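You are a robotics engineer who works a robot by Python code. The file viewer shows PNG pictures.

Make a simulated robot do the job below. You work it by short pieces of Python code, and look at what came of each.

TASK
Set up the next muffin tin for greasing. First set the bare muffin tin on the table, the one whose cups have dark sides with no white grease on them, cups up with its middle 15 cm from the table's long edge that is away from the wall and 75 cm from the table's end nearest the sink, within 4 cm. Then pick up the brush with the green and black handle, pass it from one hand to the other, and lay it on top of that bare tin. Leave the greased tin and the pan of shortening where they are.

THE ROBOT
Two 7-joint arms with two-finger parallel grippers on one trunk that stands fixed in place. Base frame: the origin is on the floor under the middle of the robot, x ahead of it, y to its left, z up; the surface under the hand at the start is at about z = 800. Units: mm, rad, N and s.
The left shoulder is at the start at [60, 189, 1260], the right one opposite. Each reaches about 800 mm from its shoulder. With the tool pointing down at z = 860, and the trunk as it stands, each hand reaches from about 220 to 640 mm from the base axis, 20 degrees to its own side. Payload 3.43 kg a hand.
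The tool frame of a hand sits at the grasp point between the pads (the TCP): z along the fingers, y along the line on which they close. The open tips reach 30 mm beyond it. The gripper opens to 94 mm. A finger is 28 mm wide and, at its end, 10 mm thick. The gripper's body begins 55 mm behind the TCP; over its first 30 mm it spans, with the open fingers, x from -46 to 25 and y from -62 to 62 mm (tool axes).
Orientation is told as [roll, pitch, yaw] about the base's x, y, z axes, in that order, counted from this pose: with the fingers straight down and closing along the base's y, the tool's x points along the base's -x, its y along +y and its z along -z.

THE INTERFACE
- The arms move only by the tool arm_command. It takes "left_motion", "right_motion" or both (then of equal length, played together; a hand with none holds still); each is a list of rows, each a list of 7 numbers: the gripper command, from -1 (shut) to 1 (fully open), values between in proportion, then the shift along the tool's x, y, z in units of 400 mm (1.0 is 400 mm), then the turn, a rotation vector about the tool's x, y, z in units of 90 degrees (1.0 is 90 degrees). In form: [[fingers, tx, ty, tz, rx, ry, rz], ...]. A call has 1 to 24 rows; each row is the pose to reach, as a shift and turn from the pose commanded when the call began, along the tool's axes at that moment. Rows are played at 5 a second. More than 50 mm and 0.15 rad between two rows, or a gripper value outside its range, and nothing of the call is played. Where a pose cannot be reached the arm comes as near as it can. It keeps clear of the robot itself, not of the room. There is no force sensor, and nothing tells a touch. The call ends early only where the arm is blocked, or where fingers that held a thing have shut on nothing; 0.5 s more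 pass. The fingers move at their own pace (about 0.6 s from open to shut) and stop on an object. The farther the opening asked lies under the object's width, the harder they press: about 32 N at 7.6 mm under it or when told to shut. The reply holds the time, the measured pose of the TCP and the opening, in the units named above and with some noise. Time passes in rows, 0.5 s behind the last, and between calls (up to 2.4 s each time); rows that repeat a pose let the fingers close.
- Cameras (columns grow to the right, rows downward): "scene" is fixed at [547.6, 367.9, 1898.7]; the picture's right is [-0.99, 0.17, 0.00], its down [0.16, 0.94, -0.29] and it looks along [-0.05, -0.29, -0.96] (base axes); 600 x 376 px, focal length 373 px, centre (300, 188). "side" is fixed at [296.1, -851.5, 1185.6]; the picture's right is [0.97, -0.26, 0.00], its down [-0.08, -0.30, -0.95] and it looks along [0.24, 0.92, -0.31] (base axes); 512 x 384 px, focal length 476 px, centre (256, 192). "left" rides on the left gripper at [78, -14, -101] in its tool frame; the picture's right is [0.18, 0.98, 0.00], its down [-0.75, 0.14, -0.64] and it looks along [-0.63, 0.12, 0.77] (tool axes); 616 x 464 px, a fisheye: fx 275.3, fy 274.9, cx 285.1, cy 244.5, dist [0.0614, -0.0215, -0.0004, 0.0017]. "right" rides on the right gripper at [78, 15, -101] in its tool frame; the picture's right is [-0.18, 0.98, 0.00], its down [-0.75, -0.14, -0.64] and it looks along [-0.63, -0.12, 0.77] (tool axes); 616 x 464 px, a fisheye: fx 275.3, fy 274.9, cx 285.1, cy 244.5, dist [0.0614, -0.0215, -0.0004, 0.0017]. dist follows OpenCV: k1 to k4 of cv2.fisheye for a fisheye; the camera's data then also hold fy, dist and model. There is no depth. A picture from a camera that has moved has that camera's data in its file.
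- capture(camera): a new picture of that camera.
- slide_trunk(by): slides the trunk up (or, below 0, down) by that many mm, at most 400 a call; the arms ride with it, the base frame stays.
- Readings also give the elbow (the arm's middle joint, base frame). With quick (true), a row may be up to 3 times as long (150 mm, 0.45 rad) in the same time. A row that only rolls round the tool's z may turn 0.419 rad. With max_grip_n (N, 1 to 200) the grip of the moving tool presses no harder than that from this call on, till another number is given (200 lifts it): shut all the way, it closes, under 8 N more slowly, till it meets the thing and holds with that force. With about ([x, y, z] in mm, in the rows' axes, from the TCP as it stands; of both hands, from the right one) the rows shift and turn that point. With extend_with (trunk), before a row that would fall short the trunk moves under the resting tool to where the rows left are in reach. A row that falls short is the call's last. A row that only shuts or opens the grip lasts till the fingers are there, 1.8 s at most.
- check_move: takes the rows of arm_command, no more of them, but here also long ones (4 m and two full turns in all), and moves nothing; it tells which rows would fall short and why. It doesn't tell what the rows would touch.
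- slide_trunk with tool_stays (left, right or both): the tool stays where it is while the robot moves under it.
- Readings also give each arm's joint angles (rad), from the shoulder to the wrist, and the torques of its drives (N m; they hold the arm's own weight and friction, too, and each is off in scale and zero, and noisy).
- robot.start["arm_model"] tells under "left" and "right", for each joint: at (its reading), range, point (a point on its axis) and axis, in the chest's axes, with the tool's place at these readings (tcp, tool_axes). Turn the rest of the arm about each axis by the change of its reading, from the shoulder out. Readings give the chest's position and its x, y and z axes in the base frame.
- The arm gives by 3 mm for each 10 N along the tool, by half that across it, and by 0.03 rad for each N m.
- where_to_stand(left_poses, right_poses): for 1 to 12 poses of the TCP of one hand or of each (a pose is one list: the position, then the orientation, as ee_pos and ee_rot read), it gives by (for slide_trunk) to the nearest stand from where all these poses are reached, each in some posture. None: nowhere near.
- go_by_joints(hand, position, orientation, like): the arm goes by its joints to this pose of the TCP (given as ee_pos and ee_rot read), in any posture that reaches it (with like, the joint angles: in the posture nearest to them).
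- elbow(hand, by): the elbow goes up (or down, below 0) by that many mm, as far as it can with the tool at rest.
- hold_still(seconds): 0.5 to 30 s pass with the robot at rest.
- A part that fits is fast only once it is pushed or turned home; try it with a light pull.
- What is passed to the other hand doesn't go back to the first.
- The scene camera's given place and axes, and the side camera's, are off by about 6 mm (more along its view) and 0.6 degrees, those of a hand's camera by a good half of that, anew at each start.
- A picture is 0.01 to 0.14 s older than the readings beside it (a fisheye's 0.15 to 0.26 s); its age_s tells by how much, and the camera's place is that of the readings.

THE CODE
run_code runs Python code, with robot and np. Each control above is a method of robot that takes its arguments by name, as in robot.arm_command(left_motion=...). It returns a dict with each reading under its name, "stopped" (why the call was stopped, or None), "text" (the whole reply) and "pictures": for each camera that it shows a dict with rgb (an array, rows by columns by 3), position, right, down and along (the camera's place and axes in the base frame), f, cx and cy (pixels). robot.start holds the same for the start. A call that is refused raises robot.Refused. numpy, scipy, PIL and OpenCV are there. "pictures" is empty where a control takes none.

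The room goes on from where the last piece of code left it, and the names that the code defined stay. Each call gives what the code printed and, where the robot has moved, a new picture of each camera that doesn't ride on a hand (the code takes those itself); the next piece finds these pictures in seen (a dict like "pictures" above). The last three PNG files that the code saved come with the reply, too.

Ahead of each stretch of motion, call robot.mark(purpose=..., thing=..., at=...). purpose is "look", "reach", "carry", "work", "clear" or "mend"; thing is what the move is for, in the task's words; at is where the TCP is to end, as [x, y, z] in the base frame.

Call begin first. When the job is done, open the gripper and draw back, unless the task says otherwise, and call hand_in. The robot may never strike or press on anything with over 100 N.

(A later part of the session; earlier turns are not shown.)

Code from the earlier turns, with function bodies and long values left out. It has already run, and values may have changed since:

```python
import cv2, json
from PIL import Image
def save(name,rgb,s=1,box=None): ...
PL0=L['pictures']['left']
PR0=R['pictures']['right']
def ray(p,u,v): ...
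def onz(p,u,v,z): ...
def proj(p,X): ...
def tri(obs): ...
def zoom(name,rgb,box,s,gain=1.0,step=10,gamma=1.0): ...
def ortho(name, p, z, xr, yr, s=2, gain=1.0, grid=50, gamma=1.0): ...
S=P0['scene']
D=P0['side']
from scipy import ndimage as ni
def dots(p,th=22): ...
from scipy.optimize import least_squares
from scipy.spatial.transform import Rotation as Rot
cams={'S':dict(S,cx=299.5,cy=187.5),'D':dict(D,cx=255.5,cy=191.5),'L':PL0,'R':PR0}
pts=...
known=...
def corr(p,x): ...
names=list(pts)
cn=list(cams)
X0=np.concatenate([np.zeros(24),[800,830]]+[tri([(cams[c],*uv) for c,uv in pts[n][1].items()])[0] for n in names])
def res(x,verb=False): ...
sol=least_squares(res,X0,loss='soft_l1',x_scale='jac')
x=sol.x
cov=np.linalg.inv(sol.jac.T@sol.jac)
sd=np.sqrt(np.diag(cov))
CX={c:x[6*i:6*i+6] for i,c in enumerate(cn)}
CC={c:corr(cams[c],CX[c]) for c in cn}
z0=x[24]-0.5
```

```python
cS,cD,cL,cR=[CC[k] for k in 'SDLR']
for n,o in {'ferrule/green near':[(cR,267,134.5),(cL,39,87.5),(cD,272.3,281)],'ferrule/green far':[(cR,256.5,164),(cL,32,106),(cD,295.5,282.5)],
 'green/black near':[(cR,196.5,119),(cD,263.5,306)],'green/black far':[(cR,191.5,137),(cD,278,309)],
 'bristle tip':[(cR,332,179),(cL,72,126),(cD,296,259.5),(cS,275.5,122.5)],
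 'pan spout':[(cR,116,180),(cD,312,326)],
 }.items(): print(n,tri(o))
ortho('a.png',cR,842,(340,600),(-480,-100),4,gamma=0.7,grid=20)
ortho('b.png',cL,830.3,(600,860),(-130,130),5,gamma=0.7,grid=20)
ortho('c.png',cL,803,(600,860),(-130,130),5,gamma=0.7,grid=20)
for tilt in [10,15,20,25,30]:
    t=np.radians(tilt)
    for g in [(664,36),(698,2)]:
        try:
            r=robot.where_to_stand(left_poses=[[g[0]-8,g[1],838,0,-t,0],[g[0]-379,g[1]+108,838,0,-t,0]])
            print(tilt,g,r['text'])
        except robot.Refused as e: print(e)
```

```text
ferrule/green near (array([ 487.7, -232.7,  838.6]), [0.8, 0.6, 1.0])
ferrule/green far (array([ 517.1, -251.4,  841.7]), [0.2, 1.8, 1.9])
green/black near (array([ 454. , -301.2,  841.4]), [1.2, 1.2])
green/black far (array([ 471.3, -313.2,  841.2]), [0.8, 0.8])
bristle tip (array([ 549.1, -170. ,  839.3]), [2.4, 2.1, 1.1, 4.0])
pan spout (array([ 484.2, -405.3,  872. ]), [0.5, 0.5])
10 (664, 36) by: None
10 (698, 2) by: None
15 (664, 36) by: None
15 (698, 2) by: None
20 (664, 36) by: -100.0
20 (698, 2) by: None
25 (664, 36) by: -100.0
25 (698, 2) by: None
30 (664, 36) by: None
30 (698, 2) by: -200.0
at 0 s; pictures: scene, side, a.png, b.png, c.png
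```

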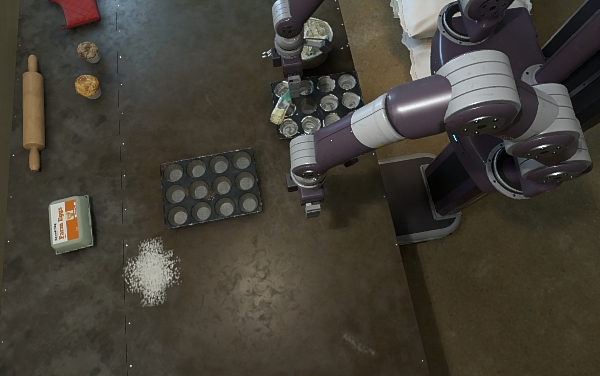

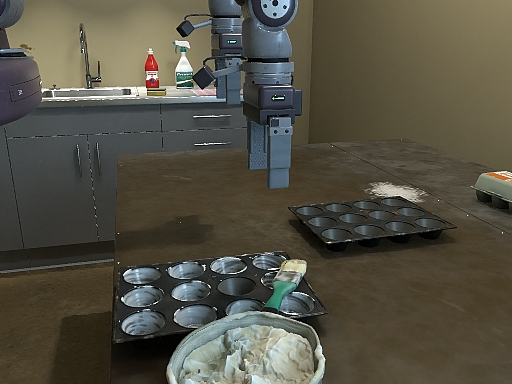

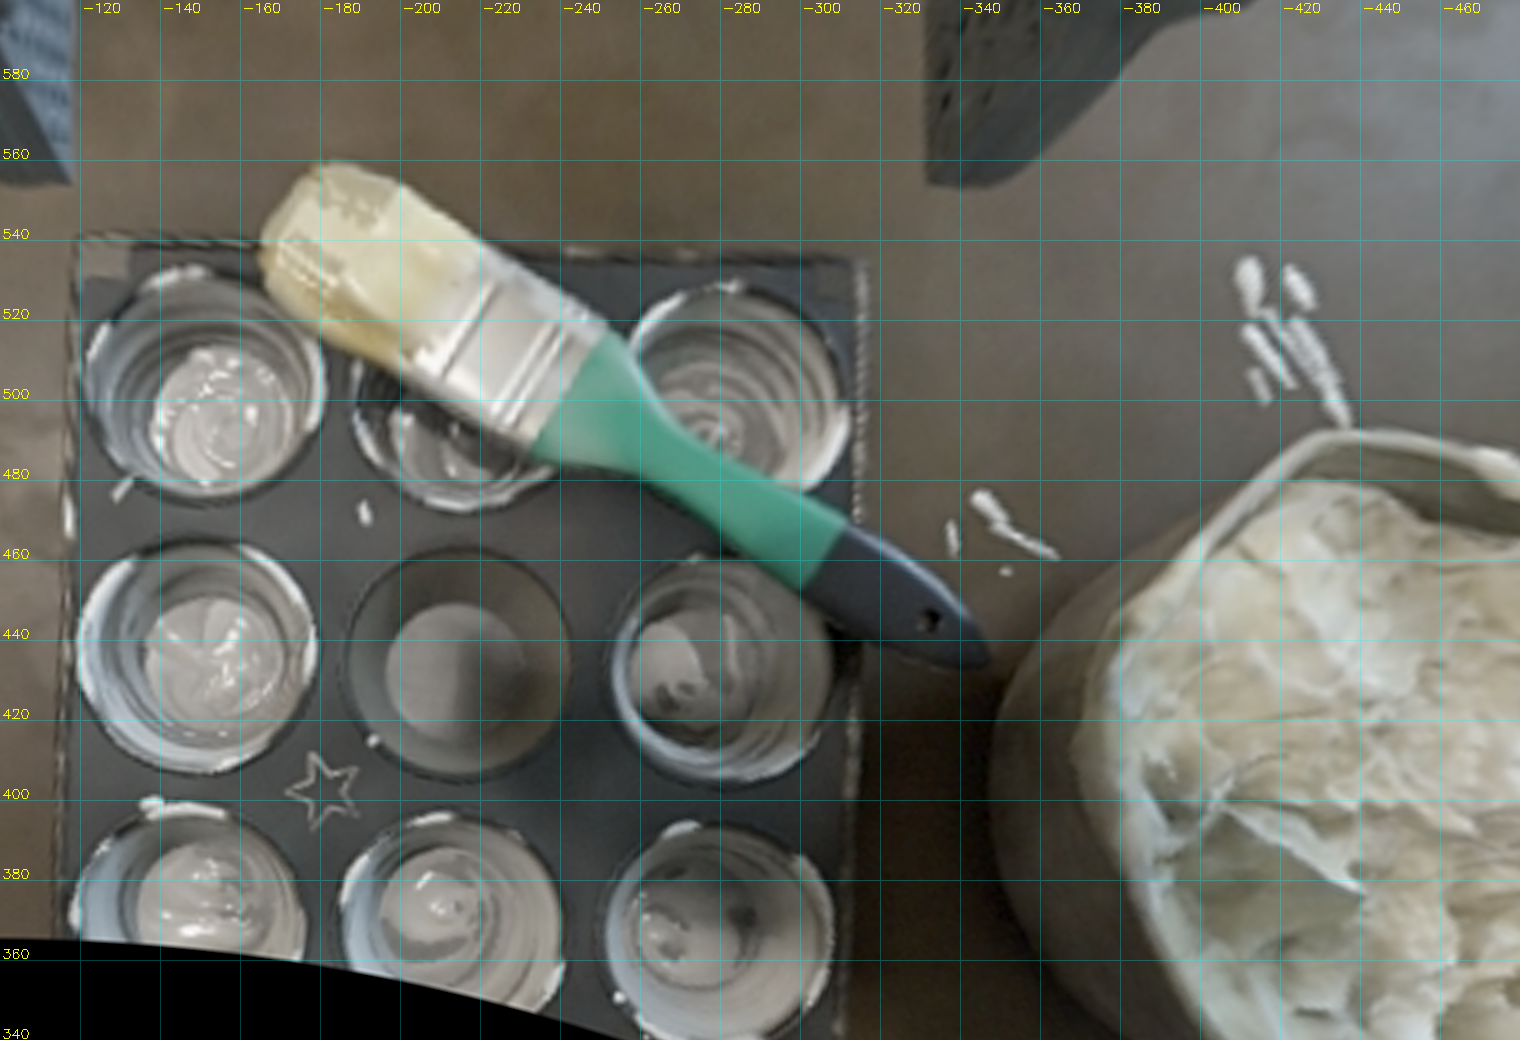

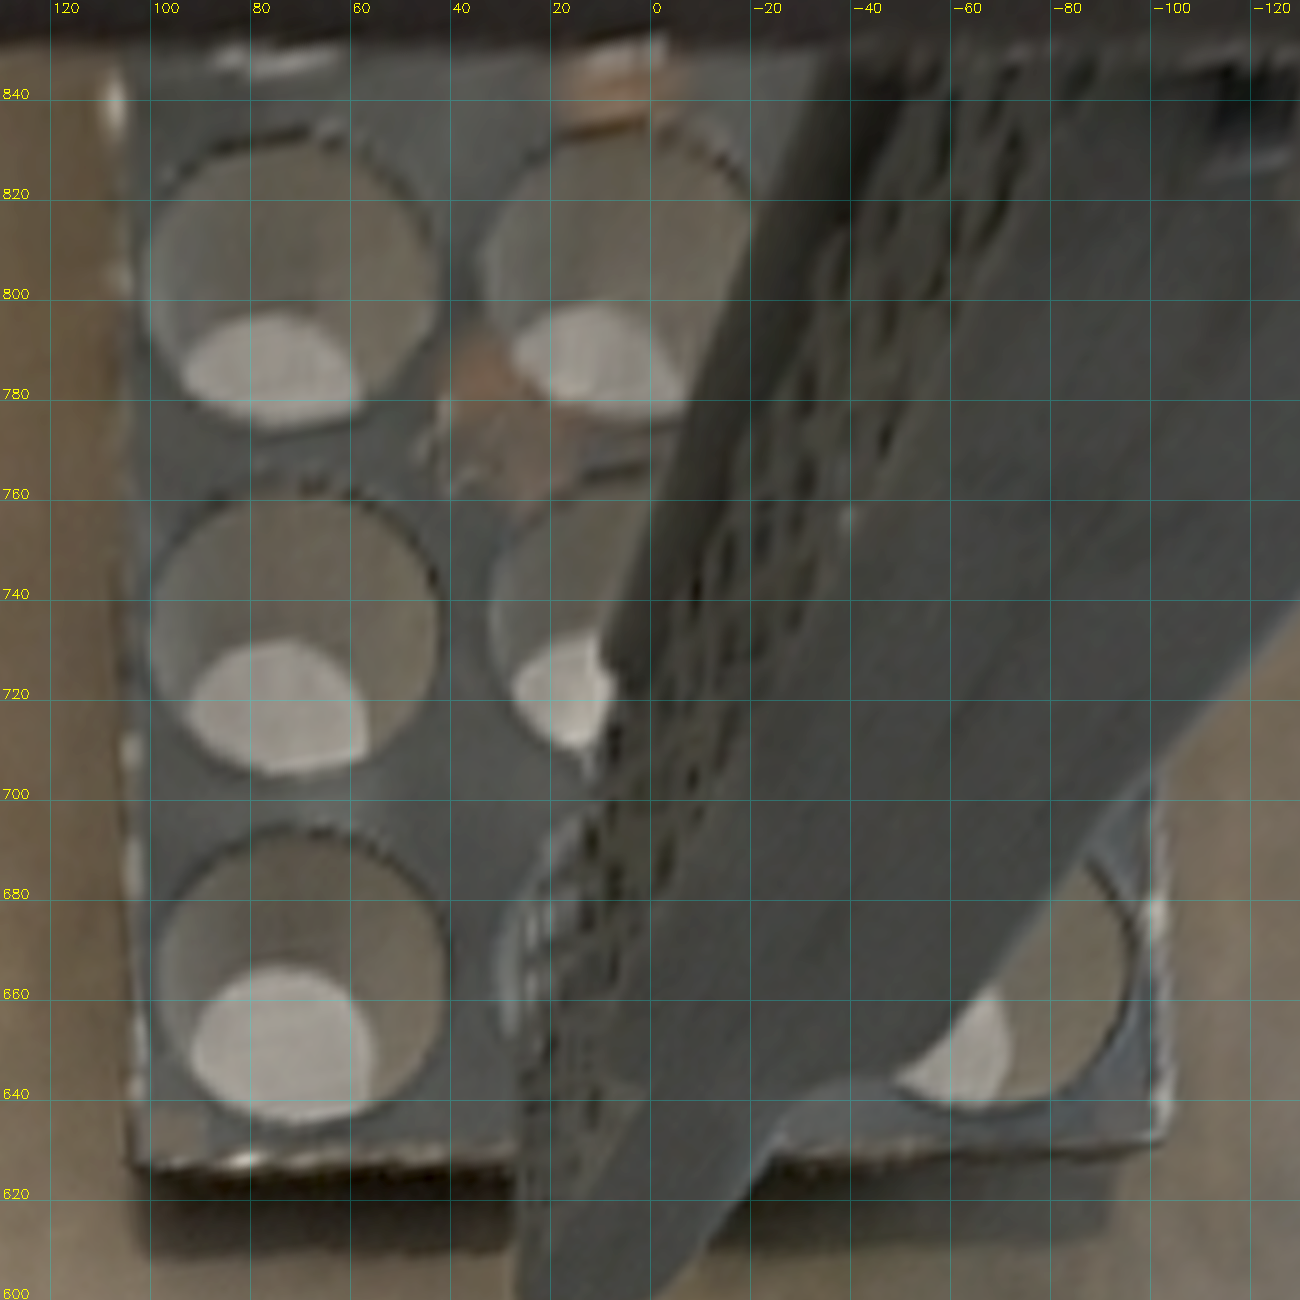

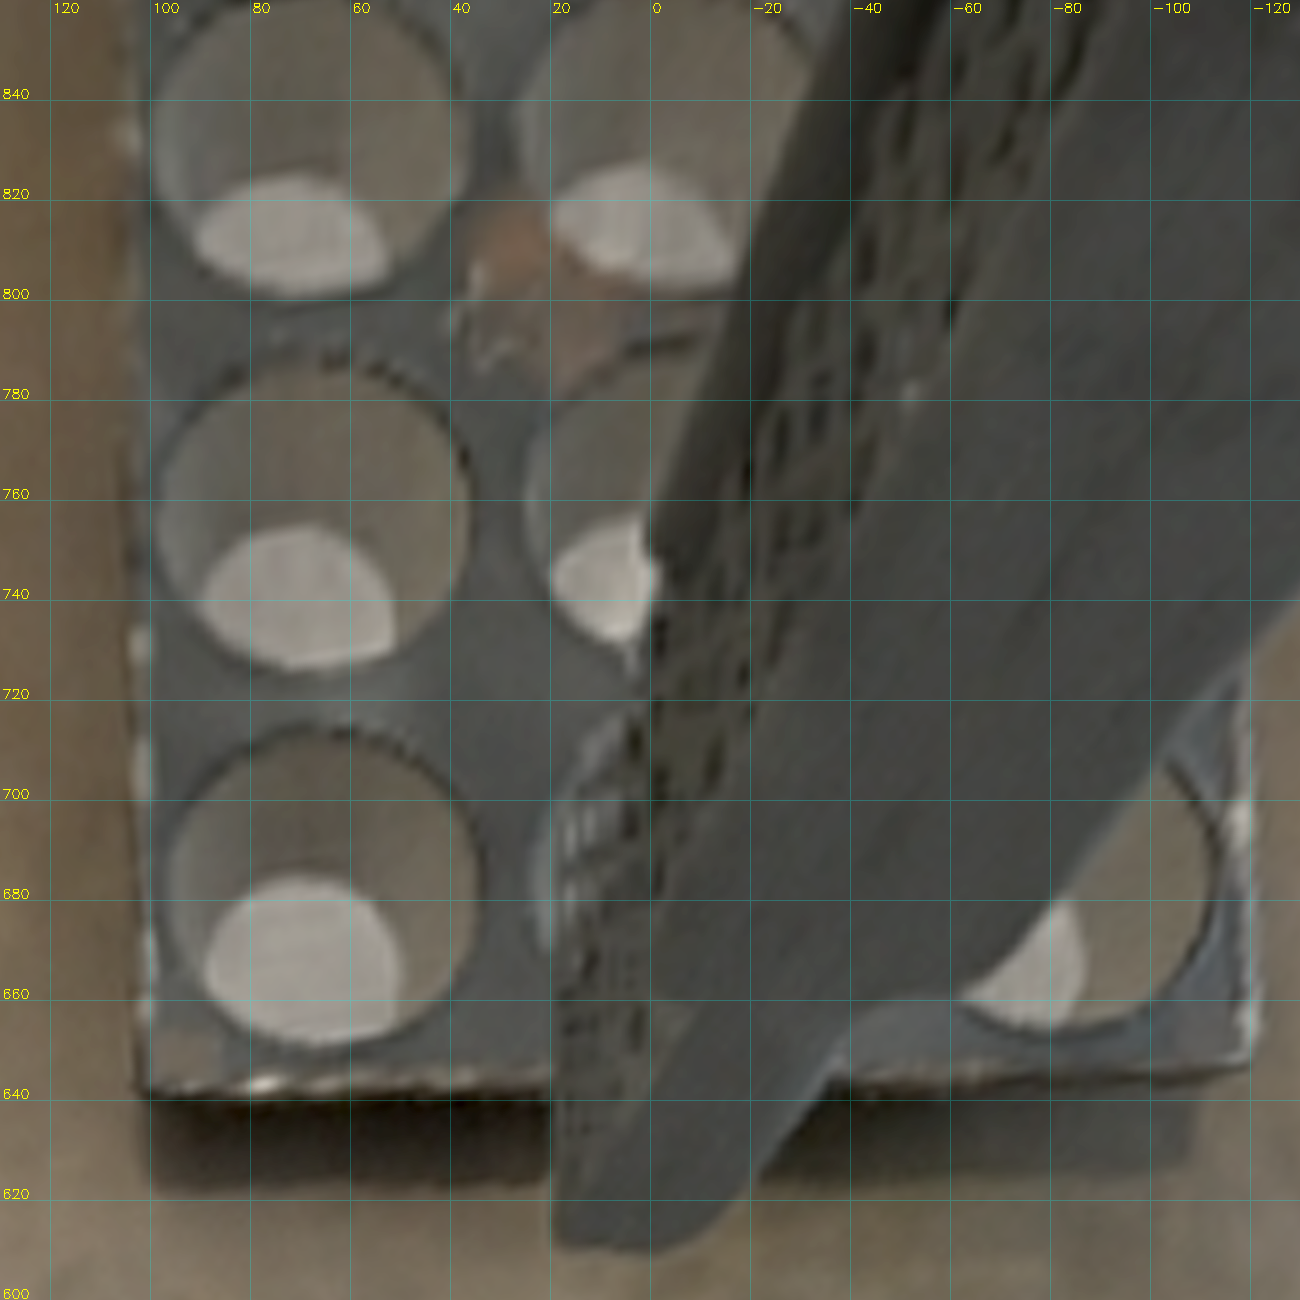

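```python
from scipy.spatial.transform import Slerp
from scipy.interpolate import PchipInterpolator
R0=np.diag([-1.,1,-1])
def Rrpy(r): return Rot.from_euler('xyz',r).as_matrix()@R0
def Rdeg(r,p,y): return Rrpy(np.radians([r,p,y]))
def rpy(Rm): return Rot.from_matrix(Rm@R0.T).as_euler('xyz')
state=robot.start
def pose(h,st=None):
    st=st or state
    return np.array(st[h+'_ee_pos'],float),Rrpy(st[h+'_ee_rot'])
def gw(w): return float(np.clip(w/47-1,-1,1))
def torows(h,poses,start=None):
    p0,Q0=start or pose(h)
    return [[float(g)]+list(map(float,Q0.T@(p-p0)/400))+list(map(float,Rot.from_matrix(Q0.T@Q).as_rotvec()/(np.pi/2))) for p,Q,g in poses]
def ease(t,a=0.25):
    v=1/(1-a)
    return v*t*t/(2*a) if t<a else (1-v*(1-t)**2/(2*a) if t>1-a else v*(t-a/2))
def bez(C,s):
    C=np.array(C,float)
    while len(C)>1: C=C[:-1]*(1-s)+C[1:]*s
    return C[0]
def path(h,ctrl,Q1,g0,g1,n,start=None,rs=(0,1),gs=(0,1)):
    p0,Q0=start or pose(h)
    sl=Slerp([0,1],Rot.from_matrix([Q0,Q1]));out=[]
    for i in range(1,n+1):
        s=ease(i/n); f=lambda r: float(np.clip((s-r[0])/(r[1]-r[0]),0,1))
        out.append((bez([p0]+list(ctrl),s),sl(f(rs)).as_matrix(),g0+(g1-g0)*f(gs)))
    return out
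def show(r):
    global state
    state=r
    print('stopped',r['stopped'],'t',r['time_s'],'chest',r['chest position'])
    for h in ['left','right']:
        print(h,np.array(r[h+'_ee_pos']),np.degrees(r[h+'_ee_rot']),'w',r[h+'_width'],'q',list(np.round(r[h+'_joint angles'],2)),'tau',np.array(r[h+'_joint torques']))
def P6(p,Q): return list(map(float,p))+list(map(float,rpy(Q)))
# hand camera mounts, corrected, in tool axes
MOUNT={}
for h,c in [('left',cL),('right',cR)]:
    raw={'left':PL0,'right':PR0}[h]
    A=np.array([raw['right'],raw['down'],raw['along']]).T; B=np.array([c['right'],c['down'],c['along']]).T
    MOUNT[h]=(A.T@(c['position']-raw['position']),A.T@B)
def fixcam(h,raw):
    A=np.array([raw['right'],raw['down'],raw['along']]).T; B=A@MOUNT[h][1]
    return dict(raw,position=raw['position']+A@MOUNT[h][0],right=B[:,0],down=B[:,1],along=B[:,2],raw=raw)
def cap(h):
    raw=robot.capture(camera=h)['pictures'][h]
    if h=='scene': return dict(cS,rgb=raw['rgb'])
    if h=='side': return dict(cD,rgb=raw['rgb'])
    return fixcam(h,raw)
shift=np.array([400-771.2,112-3.7,0])
for tilt in [18,20,22,24]:
    Qg=Rdeg(0,-tilt,1.3); G=np.array([669,35.3,816.3])-30*Qg[:,2]
    ps=[P6(G+[-12,0,45],Qg)]+[P6(G+shift*s,Qg) for s in np.linspace(0,1,6)]+[P6(G+shift+[0,0,50],Qg)]
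    print(tilt,robot.where_to_stand(left_poses=ps)['text'],robot.where_to_stand(left_poses=ps[:2])['text'],robot.where_to_stand(left_poses=ps[-2:])['text'])
Qg=Rdeg(0,-21,1.3); G=np.array([669,35.3,816.3])-30*Qg[:,2]
up=np.array([0,0,100.])
print(robot.check_move(left_motion=torows('left',[(G+up+[-12,0,45],Qg,0.1),(G+up,Qg,0.1)]+[(G+up+shift*s,Qg,0.1) for s in np.linspace(0.1,1,10)]+[(G+up+shift+[0,0,50],Qg,0.1)]))['text'])
```

```text
18 by: None by: -200.0 by: 0.0
20 by: None by: -200.0 by: 0.0
22 by: None by: -200.0 by: 0.0
24 by: None by: -200.0 by: 0.0
left hand would fall short: row 12, 13 (row 12: joint 3, 7 at its end (1 is at the shoulder); short by 20.0 mm and 0.017 rad; the last pose is in reach with the trunk moved by 50.0 mm; with extend_with the robot looks for a place from which the rows are in reach)
at 0 s; pictures: scene, side
```

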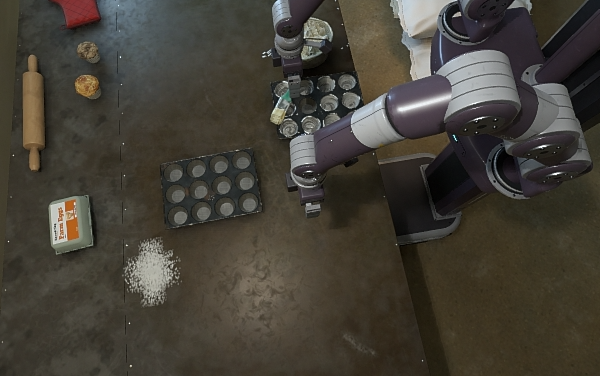

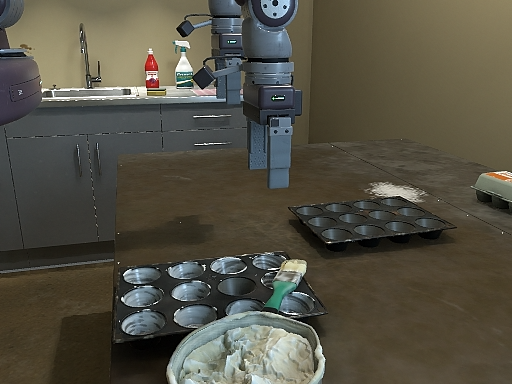

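```python
AM=robot.start['arm_model']
def fk(h,q,chest=(3.4,-0.5,1259.5),allp=False):
    m=AM[h];Rm=np.eye(3);t=np.zeros(3);ps=[]
    for i in range(7):
        a=np.array(m['axis'][i]);a=a/np.linalg.norm(a);p=np.array(m['point'][i])
        ps.append(Rm@p+t)
        Ri=Rot.from_rotvec(a*(q[i]-m['at'][i])).as_matrix()
        t=t+Rm@(p-Ri@p);Rm=Rm@Ri
    C=np.array(robot.start['chest axes']).T
    P=C@(Rm@np.array(m['tcp'])+t)+chest;Q=C@Rm@np.array(m['tool_axes']).T
    if allp: return P,Q,[C@p+chest for p in ps]
    return P,Q
def ik(h,p,Q,q0,dz=0):
    rg=np.array(AM[h]['range']);q0=np.clip(q0,rg[:,0]+1e-3,rg[:,1]-1e-3)
    def f(q):
        P,Qq=fk(h,q,np.array([3.4,-0.5,1259.5+dz]))
        return np.r_[P-p,300*Rot.from_matrix(Qq@Q.T).as_rotvec(),1.0*(q-q0)]
    s=least_squares(f,q0,bounds=(rg[:,0],rg[:,1]),max_nfev=60)
    return s.x,np.linalg.norm(s.fun[:6])
def sim(h,poses,dz=0,q=None,every=1):
    q=np.array(state[h+'_joint angles']) if q is None else q
    for i,(p,Q,g) in enumerate(poses):
        q,e=ik(h,p,Q,q,dz)
        if i%every==0 or i==len(poses)-1: print(p,' '.join('%5.2f'%a for a in q),'err %.1f'%e)
    return q
for tilt,dz in [(21,-100),(24,-60),(27,-30)]:
    Qg=Rdeg(0,-tilt,1.3); G=np.array([669,35.3,816.3])-30*Qg[:,2]
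    print(tilt,dz)
    p0,Q0=pose('left')
    ps=path('left',[G-45*Qg[:,2]],Qg,1,0.1,5,start=(p0+[0,0,dz],Q0))+[(G+shift*s,Qg,0.1) for s in np.linspace(0,1,11)]+[(G+shift+[0,0,50],Qg,0.1)]
    sim('left',ps,dz)
```

```text
21 -100
[516.3 129.4 982.8] -0.13  0.73  0.07  1.60 -0.01  0.70  0.14 err 0.0
[552.9 101.8 954.7] -0.19  0.84  0.07  1.49 -0.05  0.61  0.23 err 0.0
[590.5  73.6 925.9] -0.24  0.98  0.06  1.35 -0.11  0.53  0.34 err 0.0
[627.1  46.  897.8] -0.28  1.13  0.04  1.18 -0.20  0.49  0.47 err 0.0
[642.1  34.7 886.3] -0.30  1.21  0.02  1.09 -0.24  0.48  0.52 err 0.0
[658.3  35.1 844.3] -0.29  1.39 -0.02  0.91 -0.22  0.52  0.48 err 0.0
[621.1  45.9 844.3] -0.29  1.21  0.10  1.15 -0.33  0.35  0.60 err 0.0
[584.   56.7 844.3] -0.29  1.04  0.26  1.29 -0.52  0.22  0.80 err 0.0
[546.9  67.5 844.3] -0.29  0.81  0.60  1.26 -0.74  0.16  1.03 err 0.0
[509.8  78.4 844.3] -0.29  0.57  0.96  1.17 -0.89  0.14  1.18 err 0.0
[472.7  89.2 844.3] -0.29  0.34  1.27  1.10 -0.99  0.13  1.28 err 0.0
[435.5 100.  844.3] -0.29  0.12  1.54  1.07 -1.05  0.13  1.34 err 0.0
[398.4 110.9 844.3] -0.29 -0.05  1.66  1.18 -1.54  0.11  1.84 err 0.1
[361.3 121.7 844.3] -0.29 -0.13  1.66  1.38 -2.34  0.16  2.64 err 0.1
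[324.2 132.5 844.3] -0.29 -0.20  1.66  1.56 -2.67  0.25  2.98 err 0.0
[287.1 143.4 844.3] -0.33 -0.28  1.66  1.71 -2.66  0.31  3.00 err 9.8
[287.1 143.4 894.3] -0.31 -0.31  1.41  1.97 -2.67  0.29  3.00 err 4.9
24 -60
[ 515.9  129.4 1018.4] -0.13  0.73  0.08  1.61 -0.01  0.68  0.14 err 0.0
[551.6 101.8 979.5] -0.19  0.85  0.09  1.50 -0.06  0.54  0.24 err 0.0
[588.2  73.5 939.6] -0.24  1.00  0.10  1.36 -0.16  0.43  0.39 err 0.0
[623.9  45.9 900.8] -0.29  1.17  0.09  1.18 -0.32  0.36  0.59 err 0.0
[638.5  34.6 884.8] -0.31  1.26  0.08  1.08 -0.39  0.35  0.67 err 0.0
[656.8  35.  843.7] -0.29  1.47  0.01  0.87 -0.32  0.41  0.59 err 0.0
[619.7  45.9 843.7] -0.30  1.25  0.22  1.05 -0.54  0.25  0.81 err 0.0
[582.6  56.7 843.7] -0.30  1.00  0.59  1.01 -0.78  0.18  1.06 err 0.0
[545.4  67.5 843.7] -0.30  0.77  0.98  0.90 -0.93  0.16  1.22 err 0.0
[508.3  78.3 843.7] -0.30  0.56  1.31  0.80 -1.03  0.15  1.32 err 0.0
[471.2  89.2 843.7] -0.30  0.36  1.59  0.72 -1.11  0.14  1.40 err 0.0
[434.1 100.  843.7] -0.30  0.23  1.66  0.89 -1.87  0.14  2.17 err 0.1
[397.  110.8 843.7] -0.30  0.15  1.66  1.11 -2.48  0.21  2.79 err 0.0
[359.8 121.7 843.7] -0.31  0.09  1.66  1.29 -2.67  0.32  3.00 err 2.4
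[322.7 132.5 843.7] -0.35  0.03  1.66  1.43 -2.64  0.38  3.00 err 15.6
[285.6 143.3 843.7] -0.38 -0.03  1.66  1.56 -2.61  0.43  3.00 err 30.1
[285.6 143.3 893.7] -0.36 -0.31  1.66  1.76 -2.63  0.37  3.00 err 12.6
27 -30
[ 515.6  129.4 1045. ] -0.13  0.73  0.09  1.61 -0.01  0.66  0.14 err 0.0
[550.3 101.8 997.9] -0.19  0.86  0.11  1.52 -0.08  0.48  0.26 err 0.0
[586.   73.5 949.6] -0.24  1.02  0.14  1.37 -0.23  0.34  0.47 err 0.0
[620.7  45.9 902.5] -0.29  1.18  0.20  1.13 -0.51  0.27  0.78 err 0.0
[635.   34.5 883.1] -0.31  1.26  0.22  1.00 -0.62  0.26  0.91 err 0.0
[655.4  35.  843. ] -0.30  1.51  0.09  0.80 -0.46  0.33  0.73 err 0.0
[618.3  45.8 843. ] -0.30  1.23  0.48  0.82 -0.73  0.22  1.01 err 0.0
[581.1  56.7 843. ] -0.30  0.99  0.89  0.70 -0.90  0.19  1.19 err 0.0
[544.   67.5 843. ] -0.31  0.79  1.24  0.57 -1.02  0.17  1.31 err 0.0
[506.9  78.3 843. ] -0.31  0.62  1.54  0.46 -1.10  0.17  1.39 err 0.0
[469.8  89.1 843. ] -0.31  0.47  1.66  0.58 -1.71  0.15  2.02 err 0.1
[432.7 100.  843. ] -0.31  0.38  1.66  0.83 -2.40  0.22  2.72 err 0.0
[395.5 110.8 843. ] -0.32  0.31  1.66  1.03 -2.67  0.34  3.00 err 0.0
[358.4 121.6 843. ] -0.35  0.26  1.66  1.18 -2.63  0.41  3.00 err 13.4
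[321.3 132.5 843. ] -0.39  0.21  1.66  1.30 -2.60  0.47  3.00 err 28.4
[284.2 143.3 843. ] -0.41  0.17  1.66  1.42 -2.58  0.51  3.00 err 44.8
[284.2 143.3 893. ] -0.41 -0.14  1.66  1.66 -2.58  0.46  3.00 err 30.8
at 0 s; pictures: none, as the robot has not moved
```

```python
def Qlean(tilt,az,yaw):
    # lean the fingers by tilt toward azimuth az, starting from a hand turned by yaw
    a=np.radians(az);ax=np.array([np.sin(a),-np.cos(a),0])
    return Rot.from_rotvec(ax*np.radians(tilt)).as_matrix()@Rdeg(0,0,yaw)
for tilt,dz in [(18,-100),(20,-80),(22,-60),(28,0)]:
    Qg=Qlean(tilt,-15.0,1.3); G=np.array([669,35.3,816.3])-30*Qg[:,2]
    print(tilt,dz,Qg[:,2]*100,Qg[:,1]*100)
    p0,Q0=pose('left')
    ps=path('left',[G-45*Qg[:,2]],Qg,1,0.1,5,start=(p0+[0,0,dz],Q0))+[(G+shift*s,Qg,0.1) for s in np.linspace(0,1,11)]+[(G+shift+[0,0,40],Qg,0.1)]
    sim('left',ps[4:],dz)
    print(robot.check_move(left_motion=torows('left',[(p-[0,0,dz],Q,g) for p,Q,g in ps]))['text'])
```

```text
18 -100 [ 29.8  -8.  -95.1] [-0.9 99.6 -8.7]
[646.6  41.3 887.6] -0.24  1.25 -0.02  1.04  0.01  0.55  0.26 err 0.0
[660.   37.7 844.8] -0.24  1.44 -0.06  0.86  0.01  0.60  0.26 err 0.0
[622.9  48.5 844.8] -0.24  1.24  0.05  1.13  0.02  0.40  0.25 err 0.0
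[585.8  59.4 844.8] -0.24  1.11  0.13  1.34  0.03  0.25  0.23 err 0.0
[548.7  70.2 844.8] -0.23  1.00  0.21  1.50  0.07  0.12  0.19 err 0.0
[511.6  81.  844.8] -0.23  0.78  0.52  1.49  0.24  0.04  0.02 err 0.0
[474.4  91.8 844.8] -0.22  0.75  0.49  1.69 -0.12 -0.10  0.37 err 0.0
[437.3 102.7 844.8] -0.22  0.67  0.56  1.81 -0.07 -0.21  0.31 err 0.0
[400.2 113.5 844.8] -0.21  0.61  0.62  1.92 -0.05 -0.32  0.28 err 0.0
[363.1 124.3 844.8] -0.20  0.56  0.69  2.02 -0.05 -0.44  0.26 err 0.0
[326.  135.2 844.8] -0.18  0.51  0.76  2.11 -0.05 -0.56  0.25 err 0.0
[288.8 146.  844.8] -0.16  0.49  0.85  2.19 -0.05 -0.69  0.22 err 0.0
[288.8 146.  884.8] -0.16  0.34  0.76  2.32 -0.06 -0.60  0.23 err 0.0
left hand would fall short: row 14, 16 (row 14: joint 3 at its end (1 is at the shoulder); short by 17.0 mm and 0.0 rad; another posture of the arm reaches the last pose; with extend_with the robot looks for a place from which the rows are in reach)
20 -80 [ 33.   -8.9 -94. ] [-0.6 99.5 -9.6]
[644.2  41.9 886.8] -0.24  1.26  0.00  1.07  0.01  0.45  0.26 err 0.0
[659.1  38.  844.5] -0.24  1.46 -0.04  0.87  0.01  0.51  0.26 err 0.0
[622.   48.8 844.5] -0.24  1.27  0.07  1.14  0.02  0.32  0.24 err 0.0
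[584.8  59.6 844.5] -0.24  1.14  0.15  1.33  0.05  0.16  0.21 err 0.0
[547.7  70.4 844.5] -0.23  0.98  0.34  1.42  0.19  0.05  0.07 err 0.0
[510.6  81.3 844.5] -0.23  0.93  0.33  1.62 -0.12 -0.09  0.38 err 0.0
[473.5  92.1 844.5] -0.22  0.86  0.40  1.74 -0.06 -0.21  0.31 err 0.0
[436.4 102.9 844.5] -0.22  0.79  0.47  1.86 -0.05 -0.33  0.29 err 0.0
[399.2 113.8 844.5] -0.21  0.74  0.53  1.97 -0.04 -0.45  0.27 err 0.0
[362.1 124.6 844.5] -0.19  0.70  0.60  2.06 -0.04 -0.58  0.26 err 0.0
[325.  135.4 844.5] -0.18  0.68  0.68  2.14 -0.04 -0.71  0.24 err 0.0
[287.9 146.3 844.5] -0.15  0.67  0.77  2.20 -0.05 -0.85  0.21 err 0.0
[287.9 146.3 884.5] -0.15  0.53  0.70  2.34 -0.05 -0.77  0.22 err 0.0
left hand would fall short: row 13, 15, 16, 17 (row 13: joint 3 at its end (1 is at the shoulder); short by 15.0 mm and 0.0 rad; another posture of the arm reaches the last pose; with extend_with the robot looks for a place from which the rows are in reach)
22 -60 [ 36.2  -9.7 -92.7] [ -0.3  99.4 -10.5]
[641.9  42.6 885.8] -0.24  1.28  0.03  1.09  0.02  0.36  0.25 err 0.0
[658.1  38.2 844.1] -0.24  1.49 -0.03  0.87  0.02  0.42  0.25 err 0.0
[621.   49.  844.1] -0.24  1.31  0.08  1.13  0.03  0.23  0.23 err 0.0
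[583.9  59.9 844.1] -0.24  1.18  0.18  1.31  0.11  0.08  0.16 err 0.0
[546.8  70.7 844.1] -0.23  1.12  0.16  1.54 -0.16 -0.06  0.42 err 0.0
[509.7  81.5 844.1] -0.23  1.04  0.23  1.67 -0.06 -0.19  0.32 err 0.0
[472.5  92.4 844.1] -0.22  0.98  0.30  1.80 -0.05 -0.32  0.29 err 0.0
[435.4 103.2 844.1] -0.21  0.93  0.36  1.91 -0.04 -0.44  0.28 err 0.0
[398.3 114.  844.1] -0.20  0.89  0.43  2.01 -0.04 -0.57  0.26 err 0.0
[361.2 124.8 844.1] -0.19  0.86  0.50  2.10 -0.04 -0.71  0.25 err 0.0
[324.1 135.7 844.1] -0.17  0.85  0.58  2.17 -0.04 -0.85  0.23 err 0.0
[286.9 146.5 844.1] -0.14  0.86  0.67  2.22 -0.05 -0.99  0.20 err 0.0
[286.9 146.5 884.1] -0.14  0.72  0.62  2.36 -0.05 -0.94  0.21 err 0.0
left hand would fall short: row 12, 14, 15, 16, 17 (row 12: joint 3 at its end (1 is at the shoulder); short by 6.0 mm and 0.0 rad; another posture of the arm reaches the last pose; with extend_with the robot looks for a place from which the rows are in reach)
28 0 [ 45.3 -12.2 -88.3] [  0.9  99.1 -13.2]
[635.   44.4 882.5] -0.24  1.39  0.09  1.08  0.09  0.10  0.18 err 0.0
[655.4  38.9 842.8] -0.24  1.63 -0.01  0.81  0.04  0.22  0.23 err 0.0
[618.3  49.8 842.8] -0.24  1.38  0.29  0.93  0.20  0.05  0.06 err 0.0
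[581.2  60.6 842.8] -0.24  1.28  0.34  1.15 -0.10 -0.12  0.36 err 0.0
[544.   71.4 842.8] -0.23  1.18  0.43  1.29 -0.06 -0.25  0.31 err 0.0
[506.9  82.3 842.8] -0.23  1.10  0.52  1.41 -0.04 -0.38  0.29 err 0.0
[469.8  93.1 842.8] -0.22  1.04  0.59  1.52 -0.04 -0.50  0.28 err 0.0
[432.7 103.9 842.8] -0.21  1.00  0.67  1.61 -0.04 -0.63  0.27 err 0.0
[395.6 114.8 842.8] -0.20  0.97  0.74  1.70 -0.04 -0.75  0.26 err 0.0
[358.4 125.6 842.8] -0.18  0.95  0.82  1.76 -0.05 -0.87  0.25 err 0.0
[321.3 136.4 842.8] -0.16  0.95  0.89  1.81 -0.06 -1.00  0.23 err 0.0
[284.2 147.2 842.8] -0.13  0.96  0.98  1.85 -0.07 -1.13  0.19 err 0.0
[284.2 147.2 882.8] -0.13  0.82  0.96  2.00 -0.07 -1.12  0.19 err 0.0
left hand would fall short: row 11, 12, 13, 14, 15, 16, 17 (row 11: joint 3 at its end (1 is at the shoulder); short by 26.0 mm and 0.0 rad; the last pose is in reach with the trunk moved by 50.0 mm; with extend_with the robot looks for a place from which the rows are in reach)
at 0 s; pictures: scene, side
```

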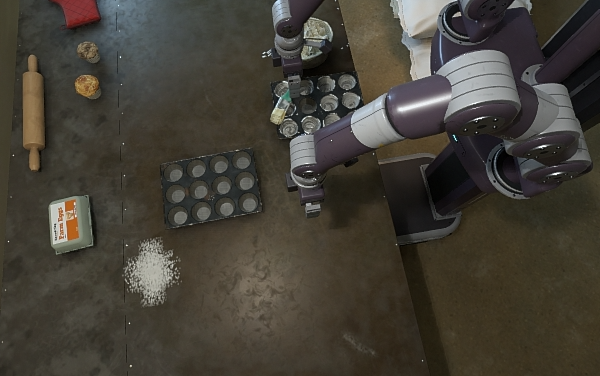

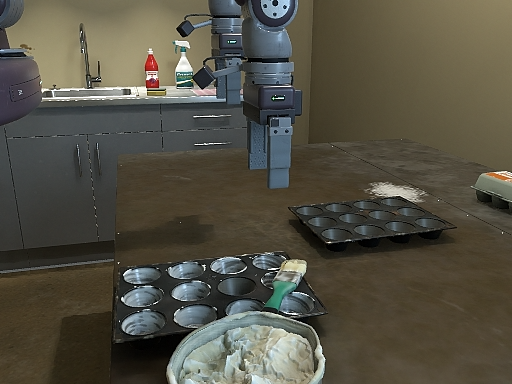

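```python
TIP=np.array([669,35.3,816.3])
def plan(tilt,az,dz):
    def Qat(tip):
        a=az if az is not None else np.degrees(np.arctan2(tip[1]-188.6,tip[0]-61))
        return Qlean(tilt,a,1.3)
    Qg=Qat(TIP); G=TIP-30*Qg[:,2]
    p0,Q0=pose('left')
    ps=path('left',[G-40*Qg[:,2]],Qg,1,0.1,6,start=(p0+[0,0,dz],Q0))
    for s in np.linspace(0,1,16):
        t=TIP+shift*s;Q=Qat(t);ps.append((t-30*Q[:,2],Q,0.1))
    ps.append((ps[-1][0]+[0,0,35],ps[-1][1],0.1))
    return ps
for tilt,dz in [(12,-200),(13,-170),(14,-150),(15,-130),(16,-150),(16,-120),(18,-130),(18,-100),(20,-80)]:
    for az in [None,-15,0]:
        ps=plan(tilt,az,dz)
        print(tilt,dz,az,robot.check_move(left_motion=torows('left',[(p-[0,0,dz],Q,g) for p,Q,g in ps]))['text'][:170])
```

```text
12 -200 None every row is in reach
12 -200 -15 every row is in reach
12 -200 0 left hand would fall short: row 6 (row 6: joint 6 at its end (1 is at the shoulder); short by 7.0 mm and 0.0 rad; another posture of the arm reaches the last pose; with e
13 -170 None every row is in reach
13 -170 -15 left hand would fall short: row 22 (row 22: joint 2 at its end (1 is at the shoulder); short by 13.0 mm and 0.0 rad; another posture of the arm reaches the last pose; wit
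13 -170 0 every row is in reach
14 -150 None every row is in reach
14 -150 -15 left hand would fall short: row 22 (row 22: joint 2 at its end (1 is at the shoulder); short by 25.0 mm and 0.0 rad; another posture of the arm reaches the last pose; wit
14 -150 0 left hand would fall short: row 23 (row 23: the arm would meet the robot's body; short by 31.0 mm and 0.0 rad; the last pose is in reach with the trunk moved by -50.0 mm;
15 -130 None left hand would fall short: row 23 (row 23: the arm would meet the robot's body; short by 23.0 mm and 0.0 rad; the last pose is in reach with the trunk moved by 50.0 mm; 
15 -130 -15 left hand would fall short: row 21, 23 (row 21: joint 2 at its end (1 is at the shoulder); short by 14.0 mm and 0.0 rad; the last pose is in reach with the trunk moved by
15 -130 0 left hand would fall short: row 23 (row 23: the arm would meet the robot's body; short by 23.0 mm and 0.0 rad; the last pose is in reach with the trunk moved by 50.0 mm; 
16 -150 None left hand would fall short: row 22, 23 (row 22: the arm would meet the robot's body; short by 4.0 mm and 0.0 rad; the last pose is in reach with the trunk moved by -50.0 
16 -150 -15 left hand would fall short: row 21, 22, 23 (row 21: joint 2 at its end (1 is at the shoulder); short by 21.0 mm and 0.0 rad; the last pose is in reach with the trunk move
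16 -150 0 left hand would fall short: row 22, 23 (row 22: the arm would meet the robot's body; short by 4.0 mm and 0.0 rad; the last pose is in reach with the trunk moved by -50.0 
16 -120 None left hand would fall short: row 23 (row 23: the arm would meet the robot's body; short by 15.0 mm and 0.0 rad; the last pose is in reach with the trunk moved by 50.0 mm; 
16 -120 -15 left hand would fall short: row 21, 23 (row 21: joint 2, 3 at its end (1 is at the shoulder); short by 22.0 mm and 0.0 rad; the last pose is in reach with the trunk moved
16 -120 0 left hand would fall short: row 23 (row 23: the arm would meet the robot's body; short by 15.0 mm and 0.0 rad; the last pose is in reach with the trunk moved by 50.0 mm; 
18 -130 None left hand would fall short: row 23 (row 23: the arm would meet the robot's body; short by 26.0 mm and 0.0 rad; the last pose is in reach with the trunk moved by 50.0 mm; 
18 -130 -15 left hand would fall short: row 20, 22, 23 (row 20: joint 2, 3 at its end (1 is at the shoulder); short by 14.0 mm and 0.0 rad; the last pose is in reach with the trunk m
18 -130 0 left hand would fall short: row 23 (row 23: the arm would meet the robot's body; short by 25.0 mm and 0.0 rad; the last pose is in reach with the trunk moved by 50.0 mm; 
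18 -100 None every row is in reach
18 -100 -15 left hand would fall short: row 19, 22 (row 19: joint 3 at its end (1 is at the shoulder); short by 15.0 mm and 0.0 rad; another posture of the arm reaches the last pose;
18 -100 0 left hand would fall short: row 22 (row 22: joint 2, 3, 7 at its end (1 is at the shoulder); short by 6.0 mm and 0.017 rad; another posture of the arm reaches the last po
20 -80 None every row is in reach
20 -80 -15 left hand would fall short: row 18, 20, 21, 22, 23 (row 18: joint 3 at its end (1 is at the shoulder); short by 25.0 mm and 0.0 rad; another posture of the arm reaches th
20 -80 0 left hand would fall short: row 21, 22, 23 (row 21: joint 3, 7 at its end (1 is at the shoulder); short by 10.0 mm and 0.017 rad; another posture of the arm reaches the l
at 0 s; pictures: scene, side
```

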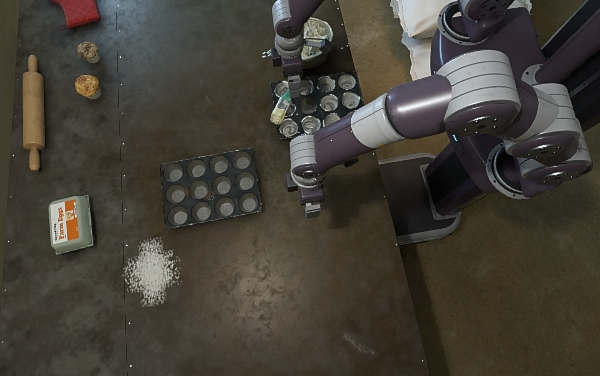

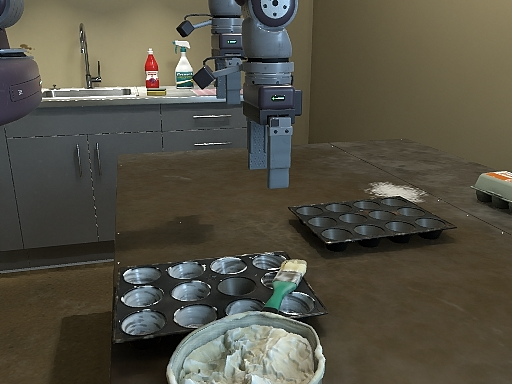

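```python
def Qat(tip,tilt=19): return Qlean(tilt,np.degrees(np.arctan2(tip[1]-188.6,tip[0]-61)),1.3)
Qg=Qat(TIP);G=TIP-30*Qg[:,2];PRE=G-38*Qg[:,2]
robot.mark(purpose='reach',thing='bare muffin tin',at=list(map(float,G)))
show(robot.slide_trunk(by=-90))
ps=path('left',[PRE-50*Qg[:,2],PRE],Qg,1,gw(52),9,rs=(0,0.9),gs=(0,0.8))
rows=torows('left',ps)
print(robot.check_move(left_motion=rows)['text'])
show(robot.arm_command(left_motion=rows));print(PRE,np.degrees(rpy(Qg)))
L1=cap('left')
def draw(p,polys,s=2,gamma=0.7):
    im=np.clip(255*(p['rgb']/255.)**gamma,0,255).astype(np.uint8)
    im=cv2.resize(im,None,fx=s,fy=s,interpolation=cv2.INTER_CUBIC)
    for P,c in polys:
        uv=(proj(p,np.array(P))+0.5)*s-0.5
        if len(uv)==1: cv2.circle(im,tuple(np.round(uv[0]).astype(int).tolist()),3,c,-1)
        else: cv2.polylines(im,[np.round(uv).astype(np.int32)],False,c,1)
    return im
def circ(c,r,z): 
    a=np.linspace(0,2*np.pi,40);return np.c_[c[0]+r*np.cos(a),c[1]+r*np.sin(a),np.full(40,z)]
def seg(*P): return np.concatenate([np.linspace(P[i],P[i+1],10) for i in range(len(P)-1)])
def tinmodel(c,yaw,z=830.3):
    M=Rot.from_euler('z',yaw,degrees=True).as_matrix()[:2,:2];o=[]
    for i in range(4):
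        for j in range(3): o.append((circ(c+M@[(i-1.5)*69.7,(j-1)*68],29.3,z),(0,255,0)))
    o.append((seg(*[np.r_[c+M@[a*142.5,b*103],z] for a,b in [(1,1),(1,-1),(-1,-1),(-1,1),(1,1)]]),(255,255,0)))
    return o
def fingers(h):
    p,Q=pose(h);w=state[h+'_width']/2
    return [(seg(*[p+Q@np.array(v) for v in [(14,s*w,0),(14,s*w,30),(-14,s*w,30),(-14,s*w,0)]]),(255,0,0)) for s in (1,-1)]
Image.fromarray(draw(L1,tinmodel(np.array([771,3.7]),1.3)+fingers('left'))).save('a.png')
```

```text
stopped None t 1.7 chest [2.4, 0.8, 1170.0]
left [ 501.2  140.7 1005.3] [ 0.   0.1 -0.1] w 94.2 q [np.float64(-0.11), np.float64(0.68), np.float64(0.08), np.float64(1.65), np.float64(0.0), np.float64(0.74), np.float64(0.11)] tau [ -0.4 -14.3  -7.1  -4.6   0.2   0.2   0. ]
right [ 486.  -208.4  936.9] [-0.1  0.   0.1] w 94.0 q [np.float64(0.05), np.float64(0.52), np.float64(0.61), np.float64(1.39), np.float64(0.0), np.float64(0.62), np.float64(-0.05)] tau [  0.2 -14.   -9.4  -2.9  -0.   -0.   -0.1]
every row is in reach
stopped None t 4.4 chest [3.0, -0.3, 1169.7]
left [647.6  41.2 879.1] [ -5.  -18.2   2.2] w 52.2 q [np.float64(-0.25), np.float64(1.26), np.float64(0.03), np.float64(1.03), np.float64(-0.0), np.float64(0.5), np.float64(0.27)] tau [  0.  -19.2  -9.4  -5.    0.2  -0.1  -0.1]
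right [ 485.3 -208.5  935.6] [-0.1  0.1  0.1] w 94.0 q [np.float64(0.05), np.float64(0.52), np.float64(0.61), np.float64(1.39), np.float64(0.0), np.float64(0.62), np.float64(-0.05)] tau [  0.5 -14.5  -9.4  -2.4  -0.1   0.   -0.1]
[647.5  40.7 880.6] [ -5.2 -18.3   2.1]
at 4 s; pictures: scene, side, a.png
```

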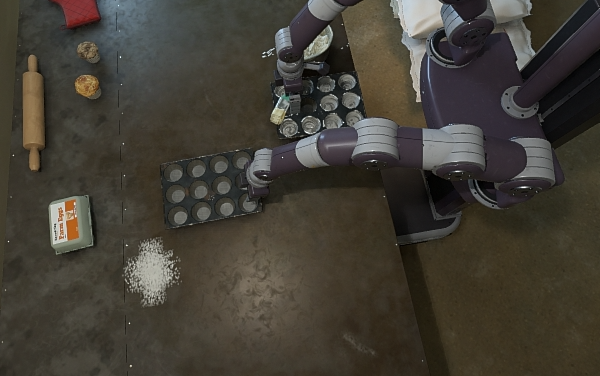

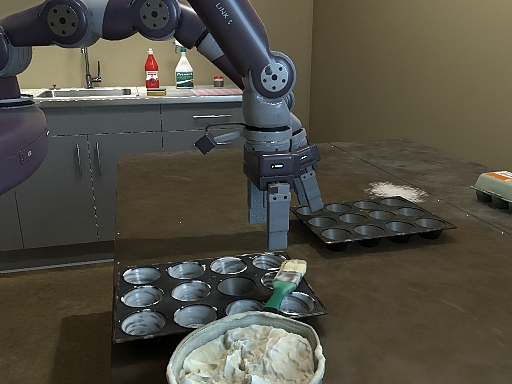

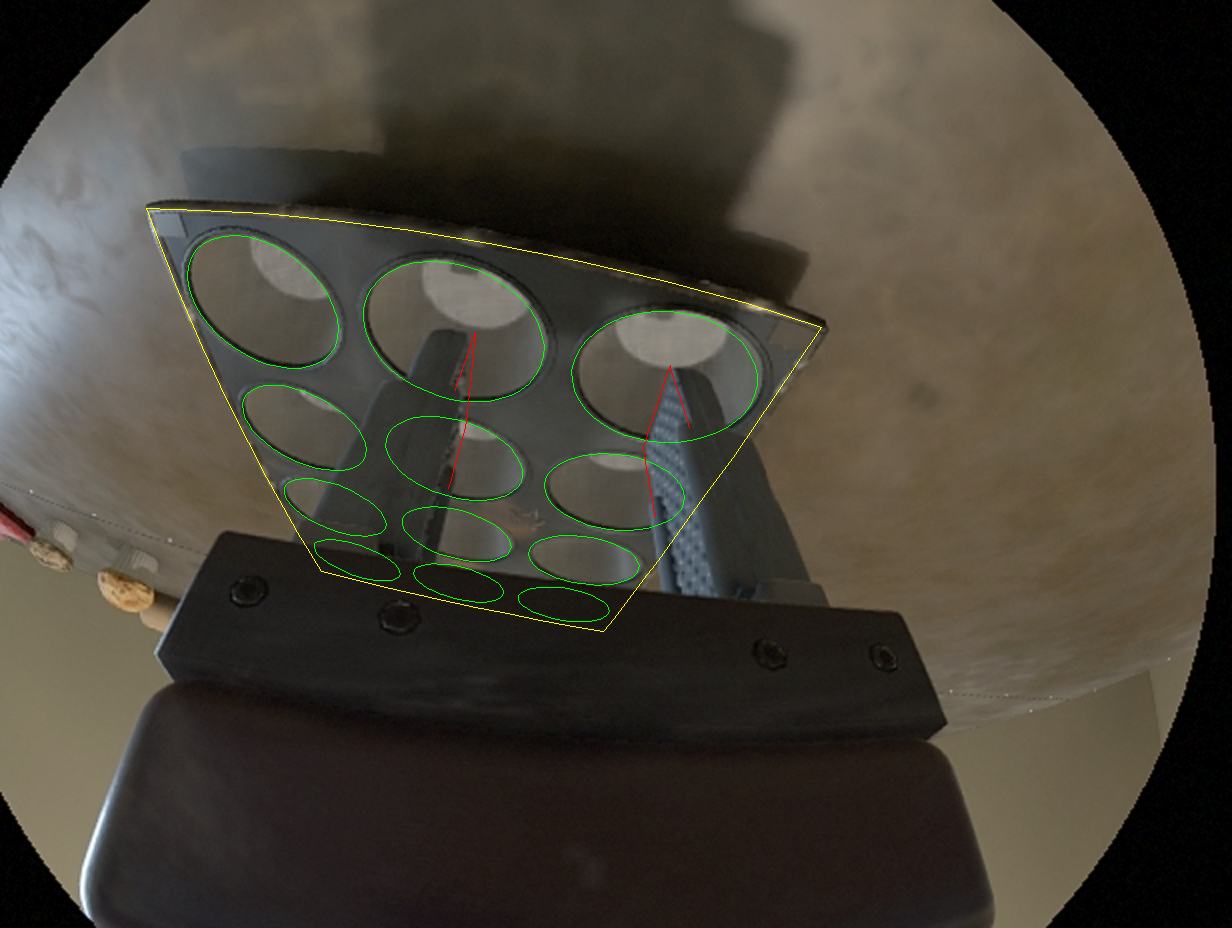

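```python
def show(r):
    global state
    state=r
    print('stopped',r['stopped'],'t',r['time_s'],'chest',r['chest position'])
    for h in ['left','right']:
        print(h,np.array(r[h+'_ee_pos']),np.degrees(r[h+'_ee_rot']),'w',r[h+'_width'],'q',' '.join('%.2f'%a for a in r[h+'_joint angles']),'tau',np.array(r[h+'_joint torques']))
TIP=np.array([668,35.8,816.3]);Qg=Qat(TIP);G=TIP-30*Qg[:,2]
ps=path('left',[G],Qg,gw(52),gw(52),3)+[(G,Qg,-1)]
show(robot.arm_command(left_motion=torows('left',ps),max_grip_n=16));print(G)
L2=cap('left');R1=cap('right')
Image.fromarray(draw(L2,tinmodel(np.array([771,3.7]),1.3)+fingers('left'))).save('a.png')
Image.fromarray(draw(R1,[])).save('b.png')
def pull(n,s0=0,s1=1):
    o=[]
    for i in range(1,n+1):
        t=TIP+shift*(s0+(s1-s0)*ease(i/n));Q=Qat(t);o.append((t-30*Q[:,2],Q,-1))
    return o
print(robot.check_move(left_motion=torows('left',pull(20),start=(G,Qg)))['text'])
print(robot.check_move(left_motion=torows('left',pull(20)))['text'])
```

```text
stopped None t 6.9 chest [2.5, -0.2, 1169.7]
left [658.5  37.7 846.2] [ -5.4 -18.7   2.4] w 25.7 q -0.25 1.40 0.00 0.89 -0.00 0.52 0.28 tau [ -0.9 -16.1  -7.2  -4.    0.2   0.4   0.1]
right [ 484.9 -208.5  935.7] [-0.1  0.1  0.1] w 94.0 q 0.05 0.53 0.61 1.39 0.00 0.62 -0.05 tau [  0.7 -13.8  -9.6  -3.   -0.1   0.1  -0.1]
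[658.5  38.2 844.7]
every row is in reach
every row is in reach
at 7 s; pictures: scene, side, a.png, b.png
```

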